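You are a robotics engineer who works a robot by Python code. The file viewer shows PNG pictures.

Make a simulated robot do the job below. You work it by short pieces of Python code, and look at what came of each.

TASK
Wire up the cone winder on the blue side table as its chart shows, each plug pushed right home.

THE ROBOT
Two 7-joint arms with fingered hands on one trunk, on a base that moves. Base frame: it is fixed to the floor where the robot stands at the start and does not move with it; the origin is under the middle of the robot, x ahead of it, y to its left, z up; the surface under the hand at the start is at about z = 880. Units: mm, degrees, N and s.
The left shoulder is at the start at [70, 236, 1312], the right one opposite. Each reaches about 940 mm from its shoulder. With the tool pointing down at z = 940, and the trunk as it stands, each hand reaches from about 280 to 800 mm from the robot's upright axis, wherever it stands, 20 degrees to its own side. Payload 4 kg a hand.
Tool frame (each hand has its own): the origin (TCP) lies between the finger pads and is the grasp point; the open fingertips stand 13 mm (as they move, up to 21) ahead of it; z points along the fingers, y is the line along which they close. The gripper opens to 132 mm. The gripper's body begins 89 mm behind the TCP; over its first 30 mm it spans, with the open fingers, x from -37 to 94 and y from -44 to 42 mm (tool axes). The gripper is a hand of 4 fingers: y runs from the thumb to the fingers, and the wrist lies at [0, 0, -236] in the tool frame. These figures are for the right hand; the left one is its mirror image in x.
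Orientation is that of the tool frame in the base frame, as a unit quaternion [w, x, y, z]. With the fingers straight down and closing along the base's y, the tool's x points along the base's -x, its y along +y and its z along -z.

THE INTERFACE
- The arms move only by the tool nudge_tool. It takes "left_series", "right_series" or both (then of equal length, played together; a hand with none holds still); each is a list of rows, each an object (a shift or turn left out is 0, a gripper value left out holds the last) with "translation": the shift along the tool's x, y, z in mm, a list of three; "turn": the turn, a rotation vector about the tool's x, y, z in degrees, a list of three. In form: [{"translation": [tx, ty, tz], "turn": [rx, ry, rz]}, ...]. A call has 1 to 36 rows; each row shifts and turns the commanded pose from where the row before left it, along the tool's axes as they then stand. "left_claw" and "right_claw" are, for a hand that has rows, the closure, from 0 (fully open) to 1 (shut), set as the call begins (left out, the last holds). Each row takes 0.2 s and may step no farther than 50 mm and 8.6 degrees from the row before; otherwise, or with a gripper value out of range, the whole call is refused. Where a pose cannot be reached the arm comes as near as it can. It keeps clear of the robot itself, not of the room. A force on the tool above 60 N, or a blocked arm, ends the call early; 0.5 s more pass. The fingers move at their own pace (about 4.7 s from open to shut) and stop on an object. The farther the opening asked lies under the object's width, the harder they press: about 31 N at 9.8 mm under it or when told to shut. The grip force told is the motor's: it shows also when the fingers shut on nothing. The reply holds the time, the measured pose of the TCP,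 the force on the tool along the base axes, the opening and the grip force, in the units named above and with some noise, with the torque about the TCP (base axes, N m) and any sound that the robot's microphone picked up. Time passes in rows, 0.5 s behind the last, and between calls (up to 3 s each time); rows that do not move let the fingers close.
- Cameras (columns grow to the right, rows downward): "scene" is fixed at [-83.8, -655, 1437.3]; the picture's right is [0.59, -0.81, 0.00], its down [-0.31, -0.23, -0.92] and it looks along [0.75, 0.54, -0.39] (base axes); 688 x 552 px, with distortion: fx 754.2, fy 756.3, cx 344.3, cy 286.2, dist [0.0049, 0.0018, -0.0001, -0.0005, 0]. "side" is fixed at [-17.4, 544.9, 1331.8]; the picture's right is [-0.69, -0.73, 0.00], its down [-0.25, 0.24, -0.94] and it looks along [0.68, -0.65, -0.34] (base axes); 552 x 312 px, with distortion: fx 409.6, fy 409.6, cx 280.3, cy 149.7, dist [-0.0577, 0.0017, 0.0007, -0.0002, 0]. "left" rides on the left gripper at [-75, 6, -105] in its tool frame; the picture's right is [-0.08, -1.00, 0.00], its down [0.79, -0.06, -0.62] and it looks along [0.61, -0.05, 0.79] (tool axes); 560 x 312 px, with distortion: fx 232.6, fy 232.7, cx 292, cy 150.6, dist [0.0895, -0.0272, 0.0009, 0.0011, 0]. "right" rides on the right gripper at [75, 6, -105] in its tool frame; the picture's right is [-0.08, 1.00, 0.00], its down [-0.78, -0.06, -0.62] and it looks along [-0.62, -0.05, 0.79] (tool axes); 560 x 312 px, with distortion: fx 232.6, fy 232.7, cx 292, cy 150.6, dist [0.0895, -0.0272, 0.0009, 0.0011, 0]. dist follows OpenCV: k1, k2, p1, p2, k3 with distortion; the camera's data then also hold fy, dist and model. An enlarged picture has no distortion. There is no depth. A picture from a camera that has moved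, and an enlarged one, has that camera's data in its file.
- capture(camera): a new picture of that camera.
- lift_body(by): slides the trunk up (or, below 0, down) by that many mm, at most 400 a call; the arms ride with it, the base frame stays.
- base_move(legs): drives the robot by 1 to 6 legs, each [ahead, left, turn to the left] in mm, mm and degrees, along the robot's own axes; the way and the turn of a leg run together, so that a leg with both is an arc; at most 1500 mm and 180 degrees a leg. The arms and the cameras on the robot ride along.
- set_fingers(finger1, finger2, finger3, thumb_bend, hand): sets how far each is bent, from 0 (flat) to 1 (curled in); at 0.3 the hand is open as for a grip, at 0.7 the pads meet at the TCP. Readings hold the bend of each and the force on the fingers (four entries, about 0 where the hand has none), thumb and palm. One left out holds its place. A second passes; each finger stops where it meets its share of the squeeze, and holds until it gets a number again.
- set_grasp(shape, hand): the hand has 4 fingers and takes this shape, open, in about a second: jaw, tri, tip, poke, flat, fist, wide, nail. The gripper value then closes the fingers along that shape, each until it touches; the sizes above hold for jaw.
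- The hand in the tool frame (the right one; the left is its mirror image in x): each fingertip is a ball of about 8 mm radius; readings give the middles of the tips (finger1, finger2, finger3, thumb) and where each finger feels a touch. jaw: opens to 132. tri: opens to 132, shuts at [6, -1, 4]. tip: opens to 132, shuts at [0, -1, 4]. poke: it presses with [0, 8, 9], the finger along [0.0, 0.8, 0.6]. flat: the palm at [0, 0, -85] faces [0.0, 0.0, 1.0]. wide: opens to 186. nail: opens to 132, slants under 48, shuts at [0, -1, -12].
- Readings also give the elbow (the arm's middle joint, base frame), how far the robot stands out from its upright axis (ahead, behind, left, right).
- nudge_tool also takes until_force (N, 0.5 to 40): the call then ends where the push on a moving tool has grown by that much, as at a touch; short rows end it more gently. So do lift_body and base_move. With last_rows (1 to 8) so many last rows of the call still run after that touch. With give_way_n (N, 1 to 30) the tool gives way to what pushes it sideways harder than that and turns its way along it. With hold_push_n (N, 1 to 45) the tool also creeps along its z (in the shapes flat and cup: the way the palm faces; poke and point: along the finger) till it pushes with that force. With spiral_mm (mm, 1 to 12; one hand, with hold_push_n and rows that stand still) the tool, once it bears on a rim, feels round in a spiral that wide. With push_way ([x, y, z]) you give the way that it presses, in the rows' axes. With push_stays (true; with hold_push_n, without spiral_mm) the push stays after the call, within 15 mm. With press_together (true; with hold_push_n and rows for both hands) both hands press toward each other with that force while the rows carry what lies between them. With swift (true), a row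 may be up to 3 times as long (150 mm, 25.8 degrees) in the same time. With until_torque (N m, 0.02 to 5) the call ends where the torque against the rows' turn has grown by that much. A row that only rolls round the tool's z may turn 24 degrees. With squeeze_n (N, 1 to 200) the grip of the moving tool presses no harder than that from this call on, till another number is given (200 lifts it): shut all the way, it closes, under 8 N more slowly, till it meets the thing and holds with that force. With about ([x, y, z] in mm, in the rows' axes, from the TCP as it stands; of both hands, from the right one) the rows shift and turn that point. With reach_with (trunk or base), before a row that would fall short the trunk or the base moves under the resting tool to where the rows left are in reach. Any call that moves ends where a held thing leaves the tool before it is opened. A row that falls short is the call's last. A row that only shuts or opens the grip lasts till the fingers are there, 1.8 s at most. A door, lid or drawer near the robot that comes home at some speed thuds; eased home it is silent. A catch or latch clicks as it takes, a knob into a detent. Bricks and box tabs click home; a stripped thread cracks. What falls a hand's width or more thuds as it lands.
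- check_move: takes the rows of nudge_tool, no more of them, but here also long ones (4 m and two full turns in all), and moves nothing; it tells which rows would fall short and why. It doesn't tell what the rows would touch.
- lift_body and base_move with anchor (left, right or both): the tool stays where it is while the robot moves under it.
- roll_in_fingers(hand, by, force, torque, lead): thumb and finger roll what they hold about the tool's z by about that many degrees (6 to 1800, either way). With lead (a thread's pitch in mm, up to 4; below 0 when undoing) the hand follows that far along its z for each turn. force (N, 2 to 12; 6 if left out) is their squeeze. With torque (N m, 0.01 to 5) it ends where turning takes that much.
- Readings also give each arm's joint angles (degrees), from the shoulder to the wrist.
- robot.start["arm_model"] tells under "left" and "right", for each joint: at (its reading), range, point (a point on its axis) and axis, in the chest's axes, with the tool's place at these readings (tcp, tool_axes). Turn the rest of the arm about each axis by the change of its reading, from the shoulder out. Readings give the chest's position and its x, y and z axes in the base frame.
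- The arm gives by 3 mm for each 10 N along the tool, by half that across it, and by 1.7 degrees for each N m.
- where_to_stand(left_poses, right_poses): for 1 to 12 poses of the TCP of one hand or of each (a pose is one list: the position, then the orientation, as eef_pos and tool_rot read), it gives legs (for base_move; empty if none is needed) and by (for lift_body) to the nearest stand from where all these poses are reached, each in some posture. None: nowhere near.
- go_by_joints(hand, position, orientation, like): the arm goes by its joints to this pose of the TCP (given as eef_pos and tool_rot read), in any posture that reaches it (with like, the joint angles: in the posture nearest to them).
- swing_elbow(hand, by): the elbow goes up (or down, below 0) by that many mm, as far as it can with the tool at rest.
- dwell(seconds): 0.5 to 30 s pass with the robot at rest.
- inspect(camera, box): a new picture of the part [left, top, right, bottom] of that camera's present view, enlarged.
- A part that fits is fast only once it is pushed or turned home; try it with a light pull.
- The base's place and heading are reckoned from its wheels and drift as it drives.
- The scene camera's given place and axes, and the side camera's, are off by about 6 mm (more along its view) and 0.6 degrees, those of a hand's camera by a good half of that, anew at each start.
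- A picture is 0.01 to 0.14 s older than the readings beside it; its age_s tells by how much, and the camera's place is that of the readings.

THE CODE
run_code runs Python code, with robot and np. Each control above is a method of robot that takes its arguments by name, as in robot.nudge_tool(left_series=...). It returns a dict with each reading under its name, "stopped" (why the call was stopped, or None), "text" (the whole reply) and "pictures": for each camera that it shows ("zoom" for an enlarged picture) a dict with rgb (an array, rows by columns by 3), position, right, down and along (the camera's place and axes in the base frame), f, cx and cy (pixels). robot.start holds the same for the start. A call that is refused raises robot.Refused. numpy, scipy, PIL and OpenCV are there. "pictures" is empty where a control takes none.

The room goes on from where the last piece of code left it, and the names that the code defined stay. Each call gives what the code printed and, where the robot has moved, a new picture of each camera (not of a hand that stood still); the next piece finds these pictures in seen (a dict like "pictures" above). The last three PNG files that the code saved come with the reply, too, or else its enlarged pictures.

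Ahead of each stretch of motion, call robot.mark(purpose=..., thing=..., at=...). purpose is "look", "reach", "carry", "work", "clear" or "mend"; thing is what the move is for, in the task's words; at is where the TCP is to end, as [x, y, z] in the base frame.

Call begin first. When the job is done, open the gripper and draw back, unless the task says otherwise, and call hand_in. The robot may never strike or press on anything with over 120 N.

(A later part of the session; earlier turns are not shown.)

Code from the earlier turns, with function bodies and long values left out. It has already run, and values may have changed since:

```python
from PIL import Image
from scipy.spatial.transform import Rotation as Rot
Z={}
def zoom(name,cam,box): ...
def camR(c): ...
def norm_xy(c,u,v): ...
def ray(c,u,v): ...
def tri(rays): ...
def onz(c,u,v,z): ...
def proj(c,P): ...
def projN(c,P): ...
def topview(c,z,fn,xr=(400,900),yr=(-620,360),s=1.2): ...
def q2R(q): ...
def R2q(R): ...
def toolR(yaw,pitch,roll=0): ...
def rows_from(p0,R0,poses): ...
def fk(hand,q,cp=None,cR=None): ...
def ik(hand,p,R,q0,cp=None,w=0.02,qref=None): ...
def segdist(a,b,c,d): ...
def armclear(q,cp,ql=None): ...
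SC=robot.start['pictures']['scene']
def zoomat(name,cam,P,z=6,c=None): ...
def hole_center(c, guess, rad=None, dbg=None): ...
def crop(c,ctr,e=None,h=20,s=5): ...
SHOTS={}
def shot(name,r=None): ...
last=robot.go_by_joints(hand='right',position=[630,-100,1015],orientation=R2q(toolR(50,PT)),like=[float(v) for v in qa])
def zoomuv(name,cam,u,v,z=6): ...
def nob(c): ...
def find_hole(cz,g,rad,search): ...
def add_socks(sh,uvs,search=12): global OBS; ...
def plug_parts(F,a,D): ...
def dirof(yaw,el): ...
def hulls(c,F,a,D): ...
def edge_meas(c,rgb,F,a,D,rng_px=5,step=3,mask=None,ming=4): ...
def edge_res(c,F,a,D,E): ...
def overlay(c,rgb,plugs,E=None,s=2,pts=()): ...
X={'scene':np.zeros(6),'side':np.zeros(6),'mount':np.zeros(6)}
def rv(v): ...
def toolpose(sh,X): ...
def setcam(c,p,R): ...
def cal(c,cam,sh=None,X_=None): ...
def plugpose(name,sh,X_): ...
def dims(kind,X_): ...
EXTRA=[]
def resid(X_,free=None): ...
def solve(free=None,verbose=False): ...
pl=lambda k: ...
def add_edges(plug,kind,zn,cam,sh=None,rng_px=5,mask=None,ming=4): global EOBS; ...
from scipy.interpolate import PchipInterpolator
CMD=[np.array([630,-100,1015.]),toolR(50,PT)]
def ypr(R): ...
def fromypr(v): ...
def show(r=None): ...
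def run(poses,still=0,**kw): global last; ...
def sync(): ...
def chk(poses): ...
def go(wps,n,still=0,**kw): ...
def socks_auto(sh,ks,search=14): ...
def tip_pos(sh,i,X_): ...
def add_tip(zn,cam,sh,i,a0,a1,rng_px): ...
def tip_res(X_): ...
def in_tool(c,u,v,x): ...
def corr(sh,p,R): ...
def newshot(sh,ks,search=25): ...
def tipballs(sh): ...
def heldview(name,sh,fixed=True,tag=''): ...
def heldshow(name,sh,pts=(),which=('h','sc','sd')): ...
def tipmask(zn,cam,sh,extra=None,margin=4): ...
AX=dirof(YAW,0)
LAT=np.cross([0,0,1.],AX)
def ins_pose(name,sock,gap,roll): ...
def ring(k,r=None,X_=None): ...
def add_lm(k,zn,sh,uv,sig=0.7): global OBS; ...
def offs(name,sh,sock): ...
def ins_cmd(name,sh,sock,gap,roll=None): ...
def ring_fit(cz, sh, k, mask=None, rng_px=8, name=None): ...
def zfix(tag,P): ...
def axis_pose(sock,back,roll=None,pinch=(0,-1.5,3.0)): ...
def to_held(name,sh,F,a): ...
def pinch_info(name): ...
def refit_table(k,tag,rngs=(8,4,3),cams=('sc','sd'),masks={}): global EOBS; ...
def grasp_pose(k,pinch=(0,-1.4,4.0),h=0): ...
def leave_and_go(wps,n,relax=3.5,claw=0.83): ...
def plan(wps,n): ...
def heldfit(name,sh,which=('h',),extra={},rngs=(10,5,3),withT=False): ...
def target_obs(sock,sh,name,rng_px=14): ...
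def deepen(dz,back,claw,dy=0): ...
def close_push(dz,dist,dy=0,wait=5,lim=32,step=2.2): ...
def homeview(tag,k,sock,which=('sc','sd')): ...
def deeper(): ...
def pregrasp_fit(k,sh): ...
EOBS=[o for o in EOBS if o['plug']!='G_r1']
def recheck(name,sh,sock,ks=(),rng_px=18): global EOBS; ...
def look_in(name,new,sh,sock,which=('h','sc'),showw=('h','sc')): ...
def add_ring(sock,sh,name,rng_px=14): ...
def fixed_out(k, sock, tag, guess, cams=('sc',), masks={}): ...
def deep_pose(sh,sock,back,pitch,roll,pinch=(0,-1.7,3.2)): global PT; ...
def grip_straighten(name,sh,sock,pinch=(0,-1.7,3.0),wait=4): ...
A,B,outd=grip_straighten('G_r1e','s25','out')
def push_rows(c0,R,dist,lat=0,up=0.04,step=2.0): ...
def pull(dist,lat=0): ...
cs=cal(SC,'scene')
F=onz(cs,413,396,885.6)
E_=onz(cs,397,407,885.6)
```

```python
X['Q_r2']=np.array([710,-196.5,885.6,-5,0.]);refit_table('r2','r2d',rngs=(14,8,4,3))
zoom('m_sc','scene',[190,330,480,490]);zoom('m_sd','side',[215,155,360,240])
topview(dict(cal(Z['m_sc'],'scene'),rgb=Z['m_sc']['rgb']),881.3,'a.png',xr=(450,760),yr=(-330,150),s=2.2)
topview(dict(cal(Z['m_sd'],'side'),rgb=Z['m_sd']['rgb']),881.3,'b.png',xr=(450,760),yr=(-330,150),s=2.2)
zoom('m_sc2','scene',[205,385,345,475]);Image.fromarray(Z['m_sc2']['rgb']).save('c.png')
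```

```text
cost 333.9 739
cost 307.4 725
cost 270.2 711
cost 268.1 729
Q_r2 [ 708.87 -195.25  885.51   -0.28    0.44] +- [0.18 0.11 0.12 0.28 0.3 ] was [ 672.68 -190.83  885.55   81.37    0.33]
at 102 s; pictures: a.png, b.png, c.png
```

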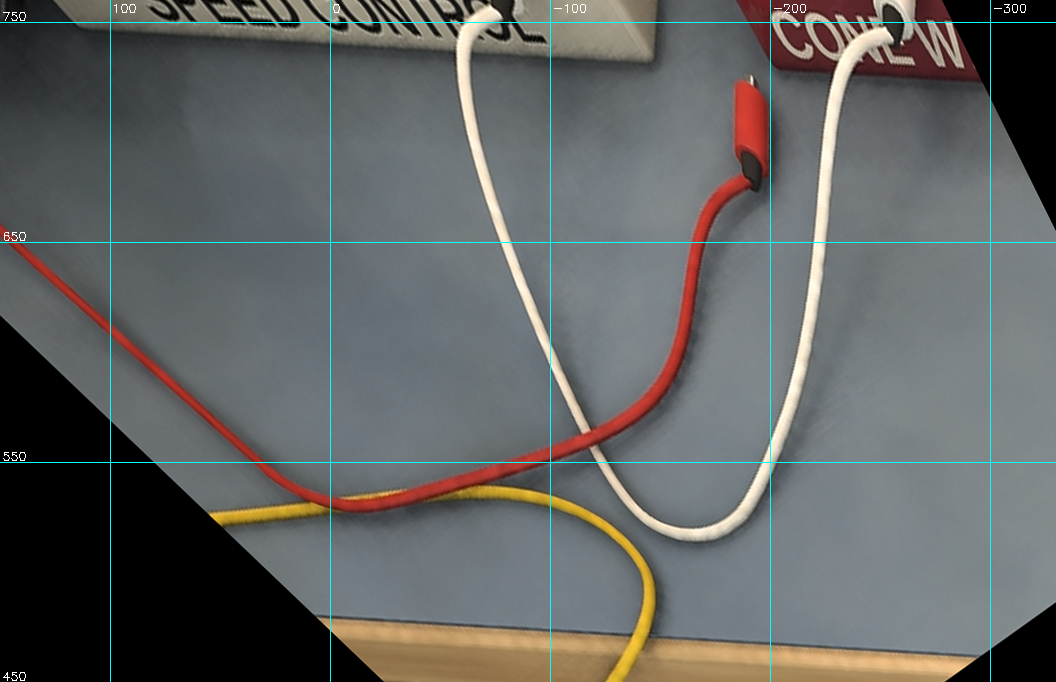

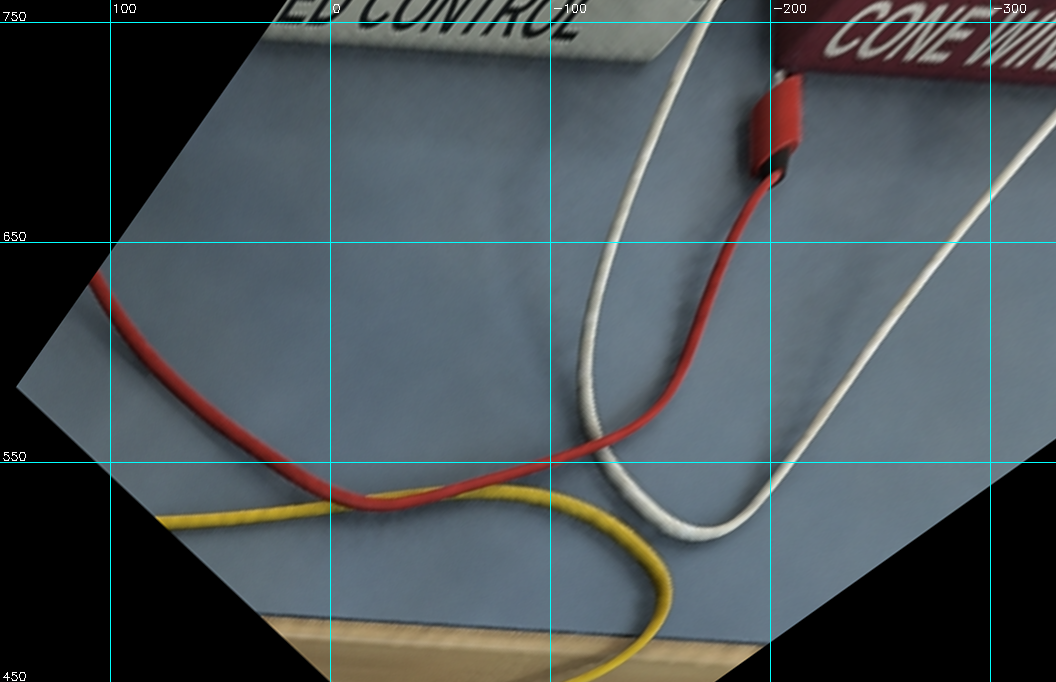

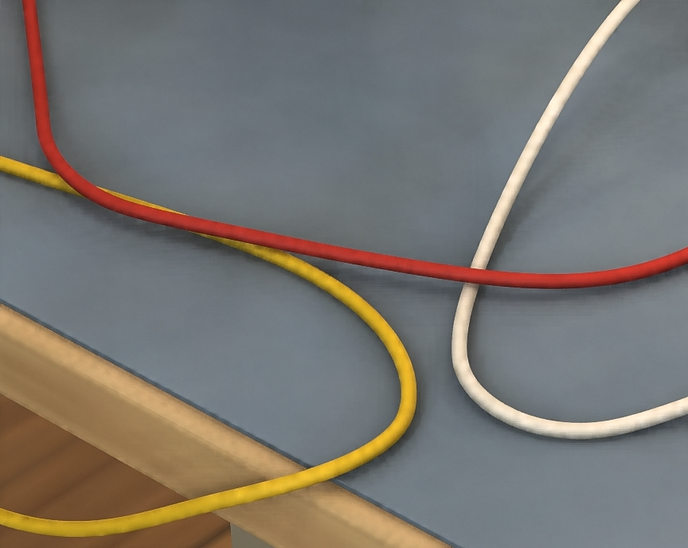

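```python
EOBS=[o for o in EOBS if o['plug'][:2] in('P_','Q_')]
refit_table('y1','y1b');refit_table('y2','y2b')
def leave_and_go(wps,n,relax=3.5):
    c0=CMD[0]+AX*relax;R0=CMD[1];up=-deeper()
    pre=[(CMD[0]+AX*relax*0.8,R0),(c0,R0)]
    keep=CMD[0];CMD[0]=c0
    P=plan([(c0+up*18-AX*2,R0),(c0+up*32+[0,0,18]-AX*22,fromypr(ypr(R0)+[4,0,-4]))]+wps,n);CMD[0]=keep
    assert chk(pre+P)
    return pre+P
def plan0(wps,n):
    W=np.array([np.r_[CMD[0],ypr(CMD[1])]]+[np.r_[p,ypr(R)] for p,R in wps])
    d=np.linalg.norm(np.diff(W,axis=0)*[1,1,1,3.2,3.2,3.2],axis=1)+1e-6;L=np.r_[0,np.cumsum(d)]/d.sum()
    f=PchipInterpolator(L,W);t=np.arange(1,n+1)/n;s=0.5-0.5*np.cos(np.pi*t)
    return [(v[:3],fromypr(v[3:])) for v in f(s)]
DG=20
g,R=grasp_pose('y1',h=24)
P=leave_and_go([([620,170,985],fromypr([38,2,20])),(g+[12,-2,26],fromypr(ypr(R)+[-6,0,2])),(g,R)],20,relax=5.5);print(len(P))
robot.mark(purpose='reach',thing='yellow plug',at=[float(v) for v in grasp_pose('y1',h=4)[0]])
run(P,right_claw=0.85)
```

```text
cost 291.1 792
cost 273.0 787
cost 270.5 784
Q_y1 [518.81 220.45 885.87  84.22   0.11] +- [0.14 0.12 0.13 0.32 0.31] was [518.84 220.6  885.85  84.42  -0.  ]
cost 293.3 785
cost 275.0 784
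cost 270.0 778
Q_y2 [558.09 217.47 885.83  84.82   0.18] +- [0.15 0.13 0.13 0.33 0.3 ] was [557.91 217.44 885.74  84.87   0.  ]
every row is in reach
27
t 108.0 stopped None pos [516.4 202.2 912.5] ypr [83.84 -0.02  0.32] err [ 0.99  1.51 -1.37] [-0.39 -0.02  0.32]
right_ft_force: [0.6, -0.7, 0.1] | right_moment: [0.0, 0.0, 0.0] | right_width: 19.5 | right_finger_force: 0.0 | right_bend: [0.05, 0.64, 0.02, 0.64] | right_finger forces: [0.1, 0.0, 0.1, 0.0, 0.0, 0.0] | right_fingertips: [[23.2, 97.7, -8.2], [1.0, 17.6, 5.2], [-23.5, 102.1, -12.3], [0.0, -18.9, 2.4]] | right_joint angles: [95.4, 7.1, -113.6, 85.4, -67.5, 7.2, 12.3] | right joints allow a turn about the tool's z of: [160.0, -200.0] | chest position: [18.2, 51.3, 1311.3]
at 108 s; pictures: scene, right, side, 302_zoom.png, 303_zoom.png, 304_zoom.png
```

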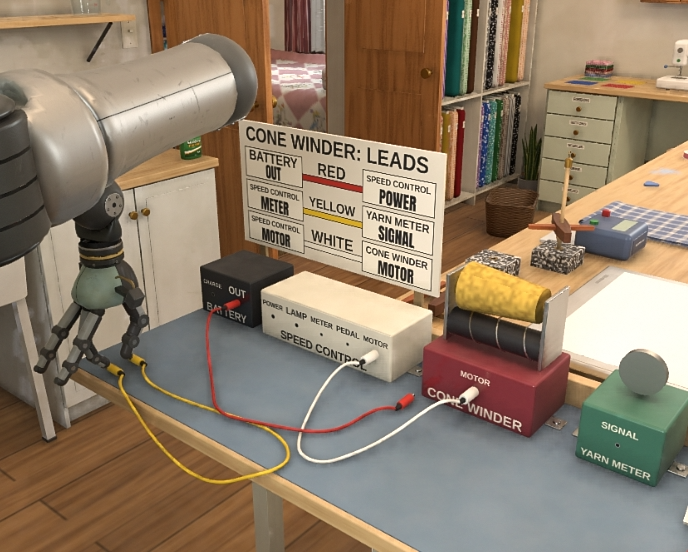

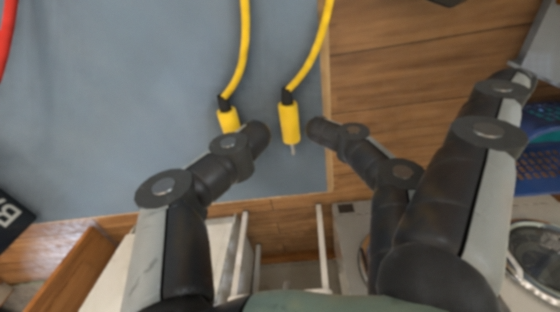

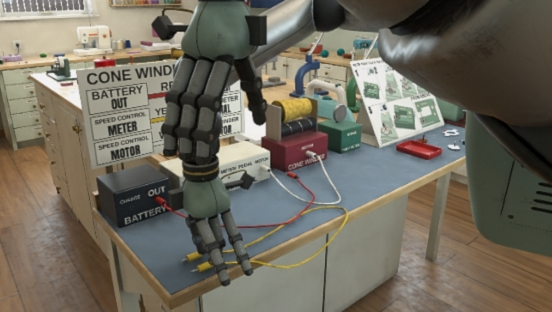

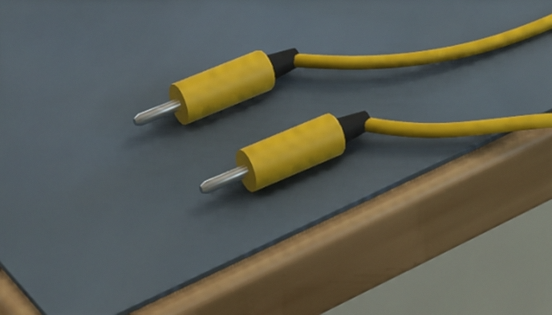

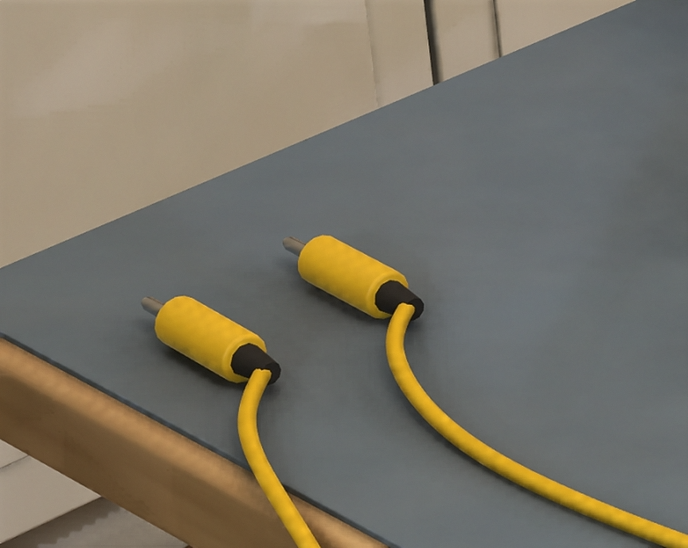

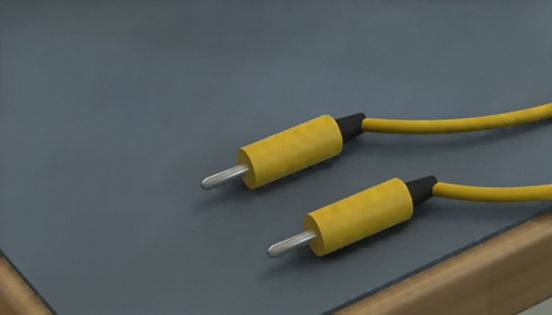

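```python
pregrasp_fit('y1','s28')
assert np.abs(X['T_s28'][:3]).max()<2.5
g,R=corr('s28',*grasp_pose('y1',pinch=(0,-1.6,4),h=2.3));print(g,ypr(R))
go([(g,R)],7,still=1)
assert 1<last['right_ft_force'][2]<12
run([],still=5,right_claw=1.0,squeeze_n=15)
```

```text
s28 cam in tool [  75.71    6.6  -104.94] [-28.88 -31.16  90.57]
est [516.21 201.75 912.34] [83.81 -0.04  0.31]
cost 316.3 982
cost 303.5 993
cost 289.2 984
cost 282.8 980
[518.8  220.52 885.87  84.3    0.09] [ 0.39 -1.06 -0.04 -0.   -0.01 -0.02] [ 1.19  0.   -1.57] [83.79 -0.05  0.31]
[514.03 200.77 893.74] [84.73  0.05 -0.31]
every row is in reach
t 109.8 stopped None pos [515.1 201.6 894.3] ypr [84.32 -0.22 -0.42] err [1.07 0.83 0.56] [-0.41 -0.27 -0.11]
right_ft_force: [-0.6, -0.7, 6.9] | right_moment: [0.0, 0.01, -0.01] | right_width: 20.2 | right_finger_force: 0.1 | right_bend: [0.05, 0.64, 0.02, 0.64] | right_finger forces: [0.0, 3.8, 0.1, 0.0, 2.9, 0.0] | right_fingertips: [[23.2, 97.7, -8.2], [1.0, 17.6, 5.2], [-23.5, 102.1, -12.3], [0.0, -18.9, 2.4]] | right_touch: [-, [-0.9, 16.1, 13.9], -, [-2.1, -21.6, 14.2]] | right_joint angles: [93.6, 6.2, -114.7, 84.2, -66.3, 5.4, 11.6] | right joints allow a turn about the tool's z of: [170.0, -200.0] | chest position: [16.7, 51.2, 1312.6]
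t 112.3 stopped None pos [516.2 202.3 894. ] ypr [84.32 -0.29 -0.66] err [2.17 1.53 0.26] [-0.41 -0.34 -0.36]
right_ft_force: [2.3, -0.6, 5.4] | right_mean force: [1.73, -0.44, 6.44] | right_moment: [-0.01, -0.05, 0.0] | right_width: 7.7 | right_finger_force: 15.0 | right_bend: [0.23, 0.7, 0.21, 0.67] | right_finger forces: [0.1, 12.7, 0.0, 0.1, 16.8, 0.0] | right_fingertips: [[23.1, 80.9, 3.0], [-0.4, 8.0, 3.7], [-22.1, 82.4, 1.3], [0.6, -14.2, 2.4]] | right_touch: [-, [0.3, 4.3, 6.8], -, [0.0, -9.3, 6.8]] | right_joint angles: [93.6, 6.3, -114.8, 84.3, -66.3, 5.1, 11.7] | right joints allow a turn about the tool's z of: [170.0, -200.0] | chest position: [18.1, 51.0, 1311.4]
at 112 s; pictures: scene, right, side, h.png
```

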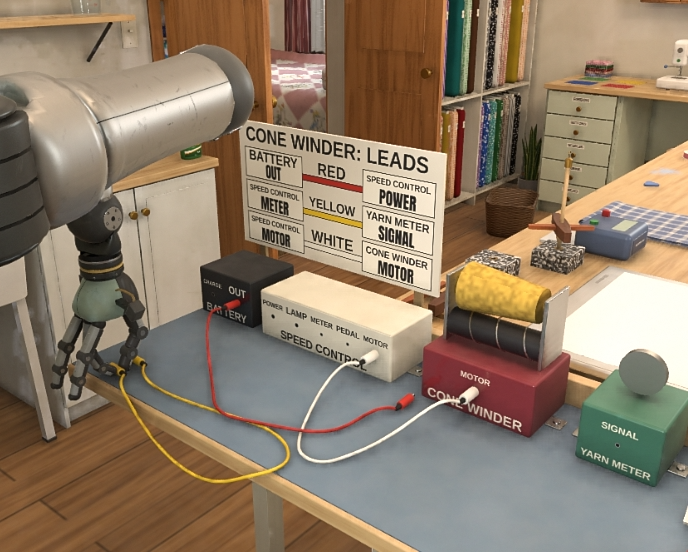

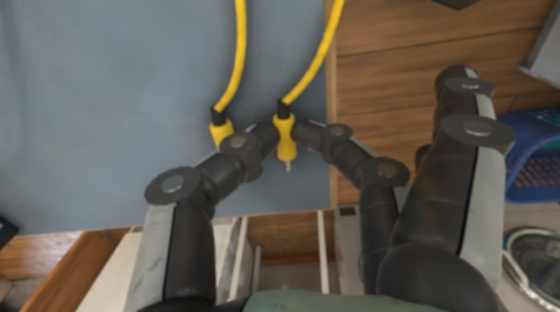

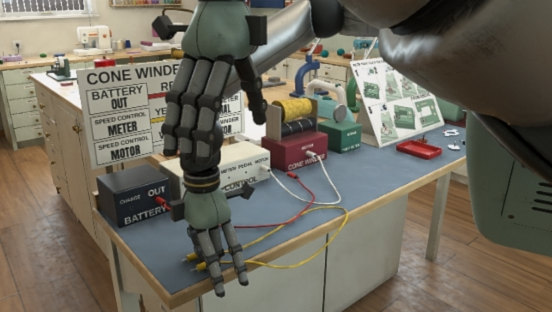

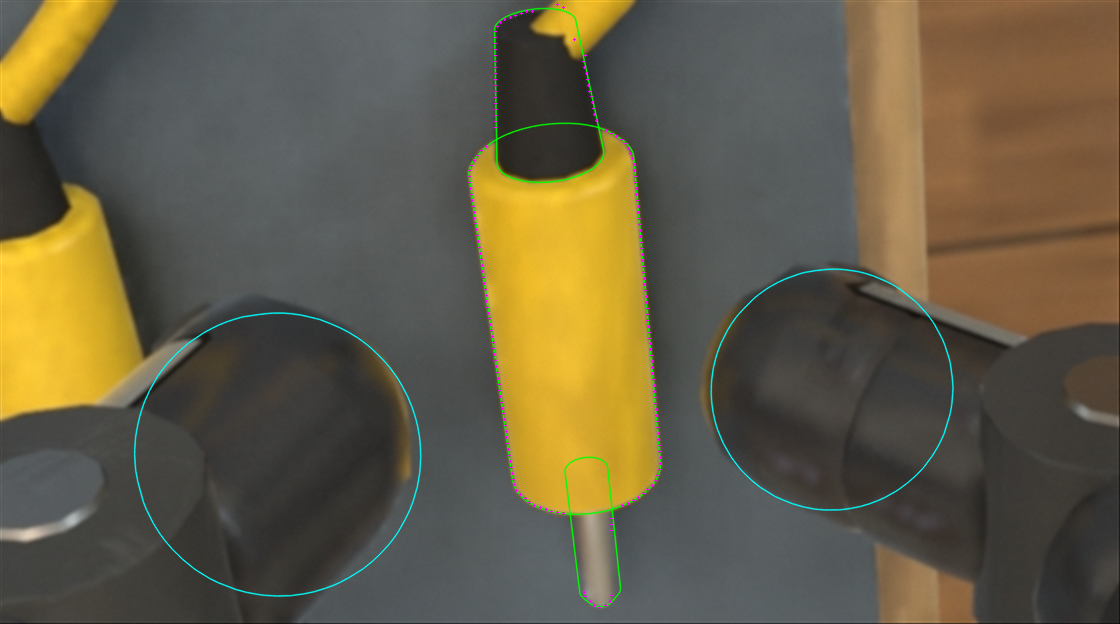

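```python
X['G_y1']=np.array([20,-2.8,-8.8,0,0.5]);RL=40
p,R=ins_pose('G_y1','meter',6,RL);p=p+[0,0,1.5];print(p,ypr(R))
robot.mark(purpose='carry',thing='yellow plug to SPEED CONTROL METER',at=[float(v) for v in p])
go([(CMD[0]+[0,0,22],CMD[1]),([535,165,960],fromypr([68,0,10])),([630,30,968],fromypr([20,0,31])),(p-AX*14+[0,2,6],fromypr(ypr(R)+[2,0,-1])),(p,R)],24)
newshot('s29',[]);heldview('G_y1','s29');heldfit('G_y1','s29',('h',),rngs=(20,12,5,3));pinch_info('G_y1')
heldshow('G_y1','s29',[ring('meter')],('h','sc','sd'))
```

```text
[699.26 -17.12 929.48] [-3.11 -0.38 40.  ]
every row is in reach
t 118.1 stopped None pos [699.2 -17.2 927.9] ypr [-3.47 -0.52 39.65] err [-0.06 -0.08 -1.58] [-0.36 -0.14 -0.35]
right_ft_force: [0.6, 0.3, 0.5] | right_moment: [0.02, -0.01, 0.02] | right_width: 7.7 | right_finger_force: 15.7 | right_bend: [0.26, 0.7, 0.27, 0.67] | right_finger forces: [0.1, 11.8, 0.0, 0.0, 11.9, 0.0] | right_fingertips: [[23.0, 77.1, 4.0], [-0.4, 8.0, 3.7], [-23.3, 78.9, 3.0], [0.3, -13.2, 3.2]] | right_touch: [-, [0.3, 4.2, 6.5], -, [0.4, -6.8, 4.4]] | right_joint angles: [76.2, 55.7, -92.5, 77.8, -46.8, 24.0, 47.7] | right joints allow a turn about the tool's z of: [140.0, -240.0] | chest position: [18.8, 48.6, 1312.3]
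s29 cam in tool [  75.38    6.97 -105.16] [-28.93 -31.16  90.41]
est [698.91 -16.9  928.06] [-3.43 -0.49 39.63]
cost 280.4 667
cost 280.6 683
cost 273.2 682
cost 272.0 693
G_y1 [19.39 -3.03 -9.12 -1.12  0.81] +- [0.41 0.06 0.49 0.12 0.79] tip [32.84 -3.29 -8.93]
axis crosses the finger plane at tool [ 0.   -2.65  9.4 ] behind the shoulder by 19.4
at 118 s; pictures: scene, right, side, h.png, sc.png, sd.png
```

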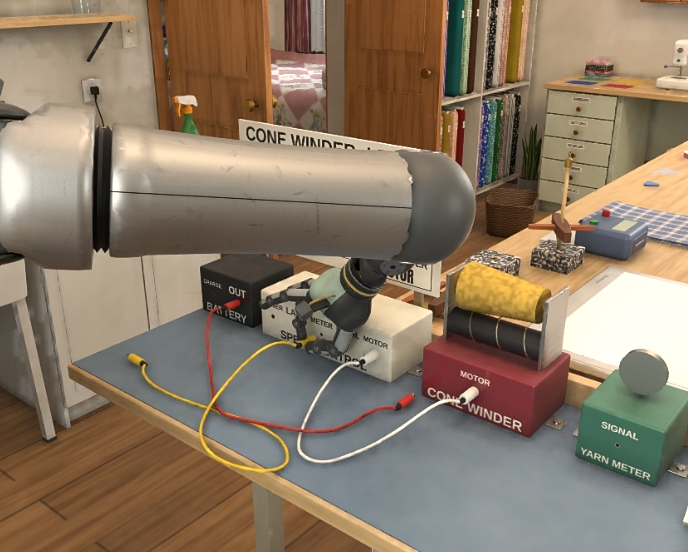

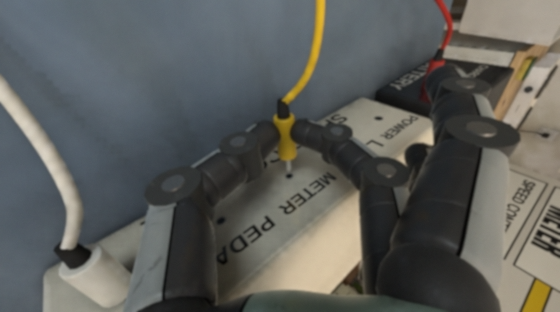

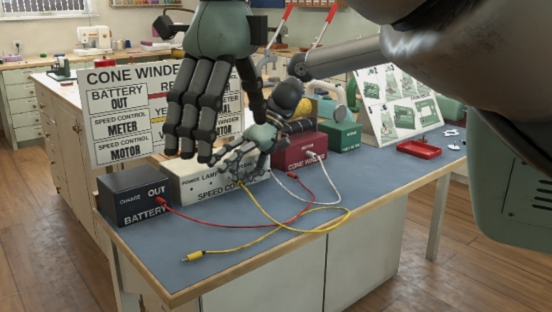

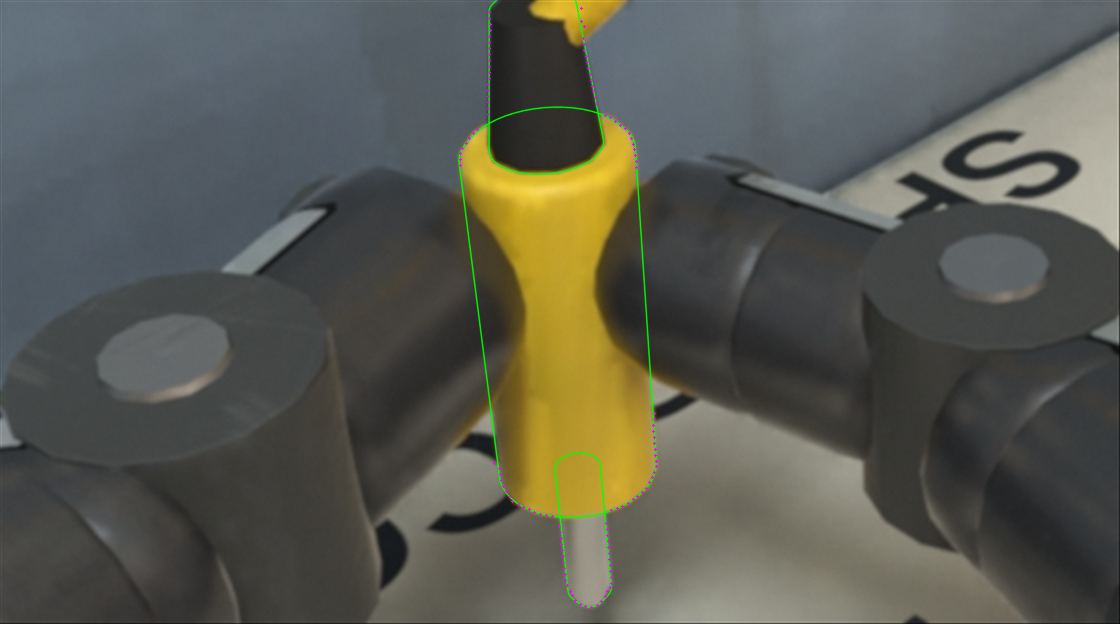

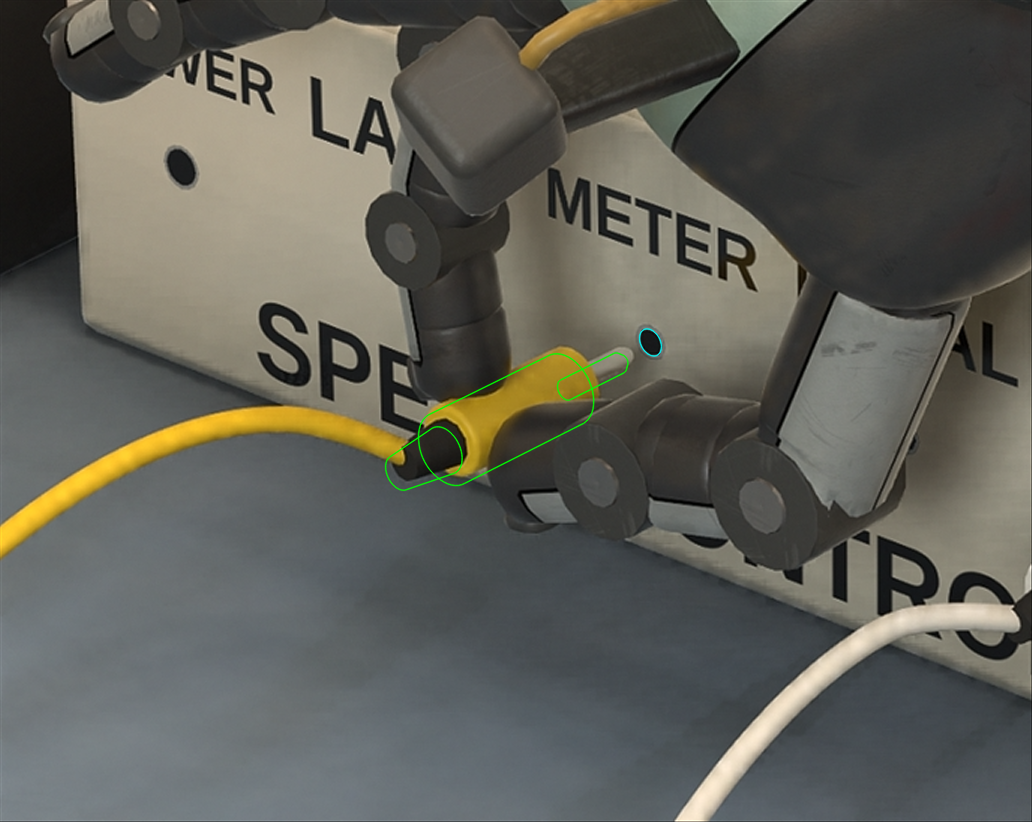

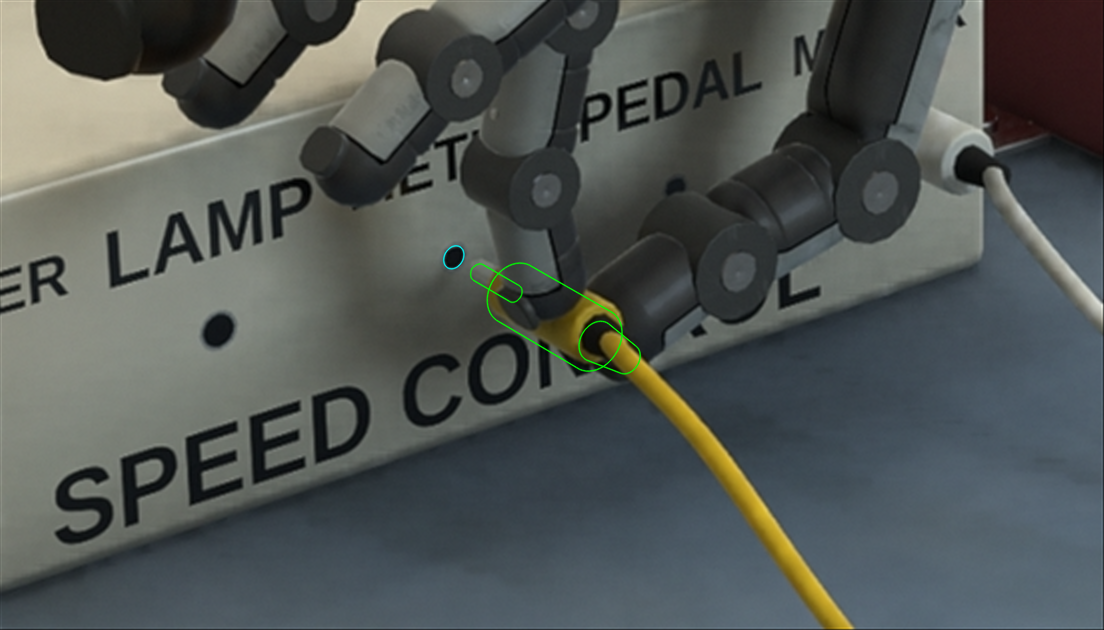

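```python
socks_auto('s29',['power','meter'],22);solve(['T_s29'],verbose=True)
uv=projN(cal(SHOTS['s29']['c'],'right','s29'),X['L_meter']);zoomuv('s29_k','right',uv[0],uv[1]-12)
heldfit('G_y1','s29',('h','k','sc','sd'),{'sd':lambda q,j:j==2},rngs=(16,10,5,3),withT=True);offs('G_y1','s29','meter');print(X['T_s29'],toolpose('s29',X)[0]-CMD[0])
heldshow('G_y1','s29',[ring('meter')],('k','sd','sc'))
```

```text
power [280.72 148.42] [3.27 6.8 ] [ 621.   -74.3 1014. ]
meter [273.83 146.69] [3.07 4.51] [ 621.   -74.3 1014. ]
T_s29 [ 1.05  0.24  0.91 -0.02 -0.03 -0.03] +- [0.22 0.11 0.2  0.07 0.1  0.07]
cost 274.5 575
cost 320.9 873
cost 318.1 884
cost 300.4 876
cost 300.1 881
G_y1 [19.51 -3.04 -9.28 -1.15  0.45] +- [0.21 0.03 0.24 0.07 0.3 ] tip [32.96 -3.31 -9.17]
tip (along,left,up) [-5.67  0.22  0.11] shoulder [-19.11   0.48   0.31] ang [-1.13 -0.85]
[ 1.21  0.25  0.79  0.02 -0.03  0.03] [ 0.85  0.47 -0.63]
at 118 s; pictures: k.png, sd.png, sc.png
```

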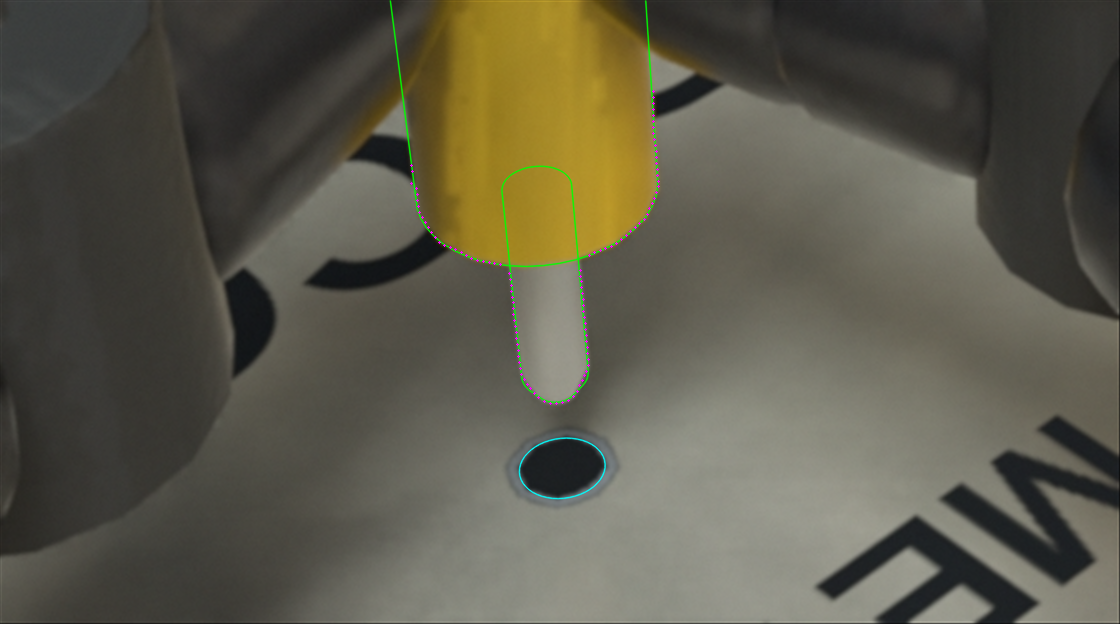

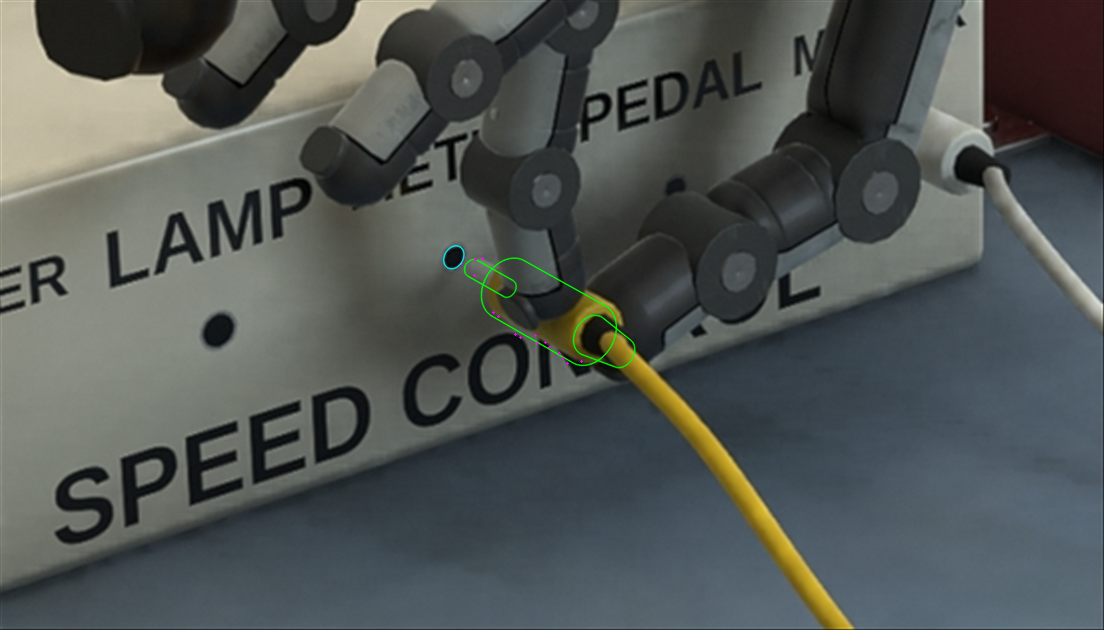

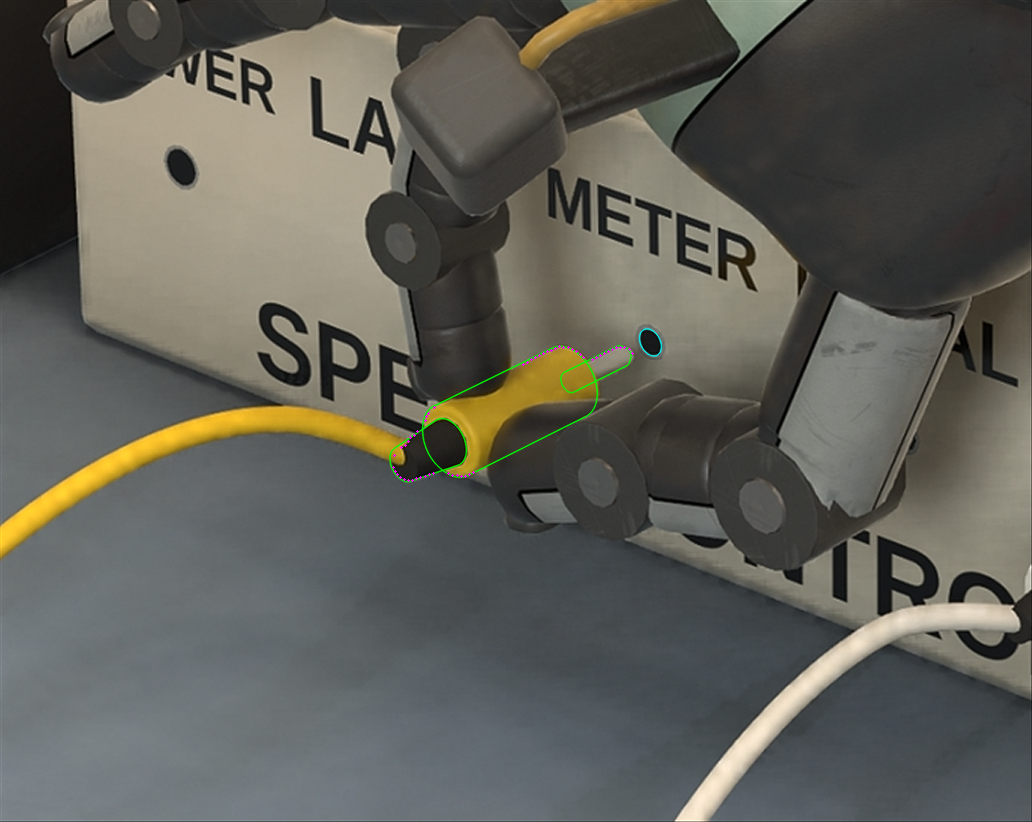

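```python
def side_refine(name,sh,keep,rngs=(5,3,2),w='sd',rep=2):
    zn=sh+'_'+w;cam={'sc':'scene','sd':'side'}[w]
    for rg in rngs:
        E=add_edges(name,name[2],zn,cam,sh,rg,mask=lambda q,j:not keep(q,j),ming=1.5)
        EOBS[-1]['E']=np.vstack([E]*rep);solve([name,'T_'+sh])
    print(X[name],X['T_'+sh],len(E))
def cropshow(name,sh,w,sock,s=5,hw=(75,50)):
    zn=sh+'_'+w;c=cal(Z[zn],{'sc':'scene','sd':'side'}[w]);F,a=plugpose(name,sh,X);uv=projN(c,F-a*8)
    im=overlay(c,Z[zn]['rgb'],[(F,a,dims(name[2],X))],None,s=s,pts=[ring(sock)]);raw=overlay(c,Z[zn]['rgb'],[],s=s)
    x0,y0=int((uv[0]-hw[0])*s),int((uv[1]-hw[1])*s);sl=(slice(y0,y0+2*hw[1]*s),slice(x0,x0+2*hw[0]*s))
    Image.fromarray(np.hstack([im[sl],raw[sl]])).save(w+'_crop.png')
side_refine('G_y1','s29',lambda q,j:(j==0) or (j==1 and (q[0]>296 and q[1]<163 or (272<q[0]<288 and q[1]>170))))
offs('G_y1','s29','meter');cropshow('G_y1','s29','sd','meter')
```

```text
cost 312.2 901
cost 304.7 893
cost 297.1 877
[19.48 -3.04 -9.24 -1.15  0.47] [ 1.18  0.24  0.8   0.01 -0.04  0.03] 6
tip (along,left,up) [-5.72  0.18  0.16] shoulder [-19.17   0.45   0.36] ang [-1.15 -0.82]
at 118 s; pictures: sd_crop.png
```

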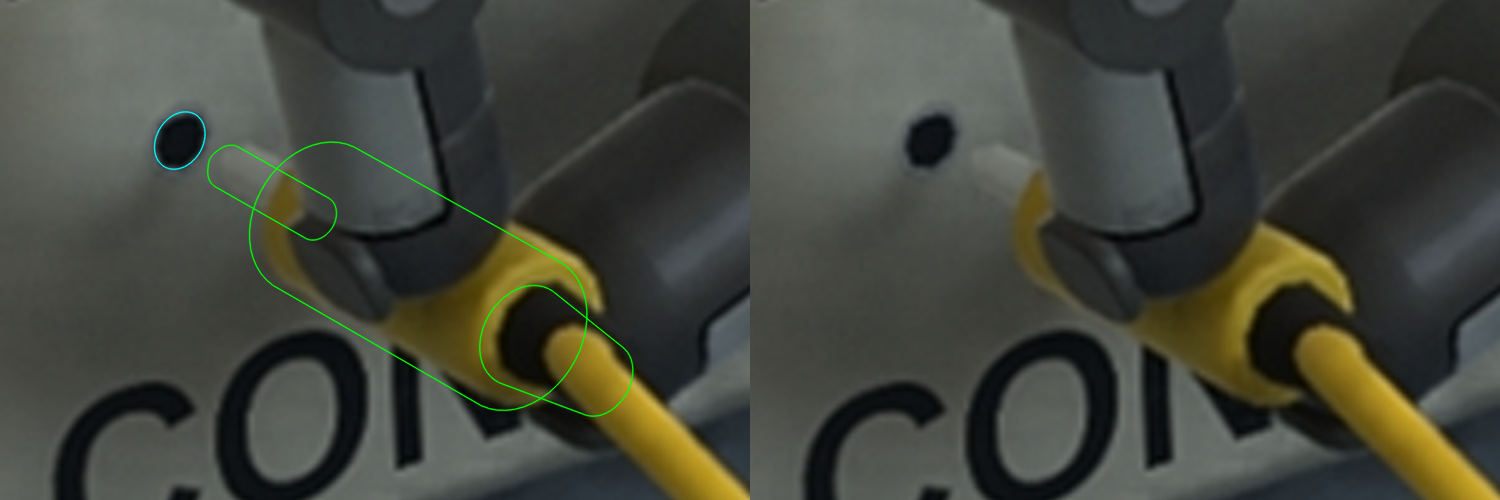

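```python
def nudge_fit(name,sh,w,duv):
    zn=sh+'_'+w;cam={'sc':'scene','sd':'side'}[w];F,a=plugpose(name,sh,X);uv=projN(cal(Z[zn],cam),F-a*12)+duv
    def f(X_):
        F,a=plugpose(name,sh,X_);return (projN(cal(Z[zn],cam,None,X_),F-a*12)-uv)/0.1
    EXTRA.append(f);solve([name,'T_'+sh]);EXTRA.remove(f)
nudge_fit('G_y1','s29','sd',np.array([3.1,-1.0]));offs('G_y1','s29','meter')
side_refine('G_y1','s29',lambda q,j:(j==0) or (j==1 and (q[0]>297 and q[1]<163 or (272<q[0]<288 and q[1]>170) or (q[0]<249 and q[1]>142))),rngs=(3,3),rep=3)
offs('G_y1','s29','meter');cropshow('G_y1','s29','sd','meter');cropshow('G_y1','s29','sc','meter',s=3,hw=(125,80))
```

```text
cost 325.7 879
tip (along,left,up) [-6.75 -0.43  0.81] shoulder [-20.2   -0.18   1.  ] ang [-1.06 -0.81]
cost 312.8 928
cost 310.0 928
[19.   -3.   -8.69 -1.12  0.34] [ 1.02  0.14  0.88 -0.   -0.09  0.  ] 21
tip (along,left,up) [-6.35 -0.23  0.69] shoulder [-19.79   0.02   0.89] ang [-1.07 -0.86]
at 118 s; pictures: sd_crop.png, sc_crop.png
```

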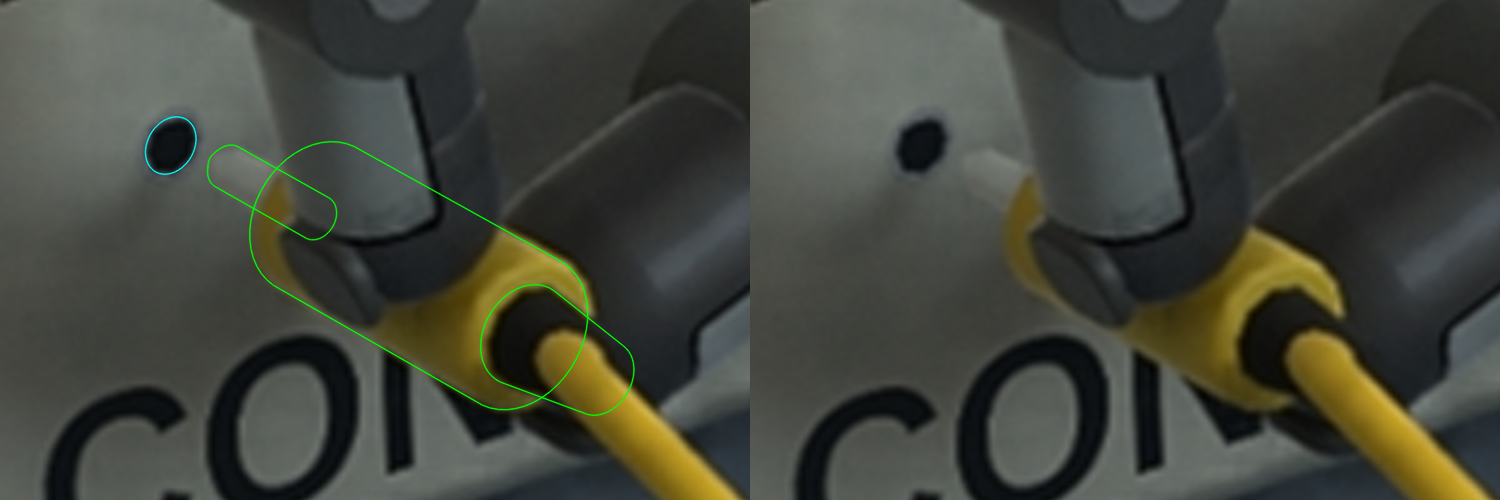

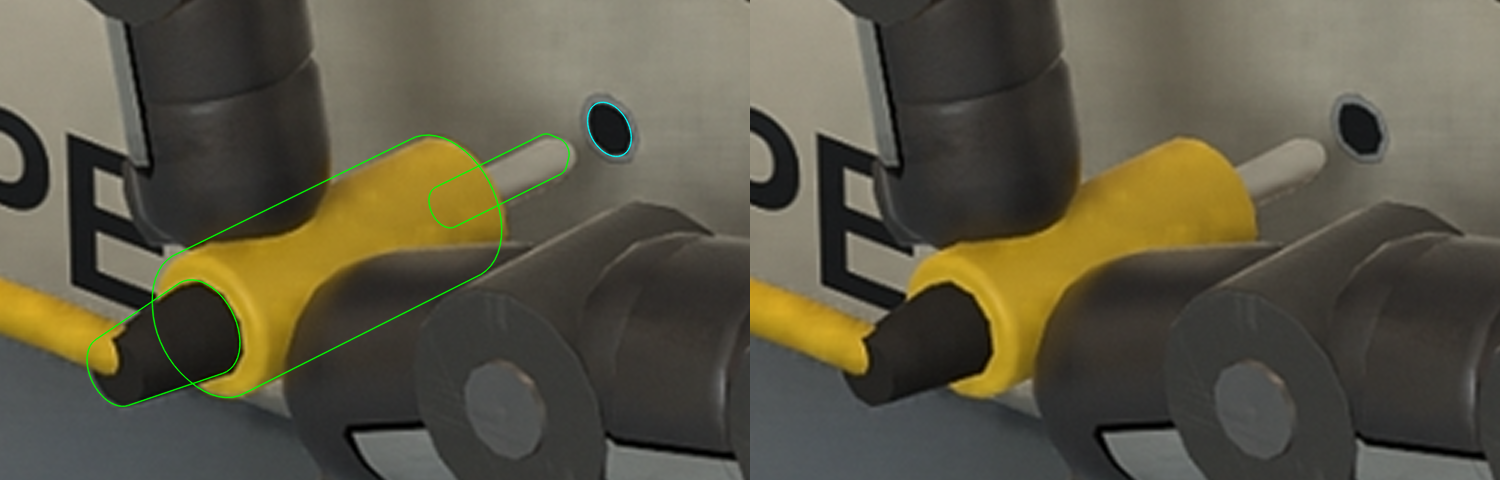

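```python
heldview('G_y1','s29')
heldfit('G_y1','s29',('h','k','sc'),{},rngs=(8,4),withT=True)
cropshow('G_y1','s29','sd','meter');cropshow('G_y1','s29','sc','meter',s=3,hw=(125,80));offs('G_y1','s29','meter')
```

```text
cost 321.8 922
cost 310.3 915
G_y1 [19.05 -3.   -8.75 -1.11  0.37] +- [0.17 0.03 0.19 0.07 0.27] tip [32.5  -3.26 -8.67]
tip (along,left,up) [-6.36 -0.23  0.68] shoulder [-19.8    0.03   0.88] ang [-1.11 -0.83]
at 118 s; pictures: sd_crop.png, sc_crop.png
```

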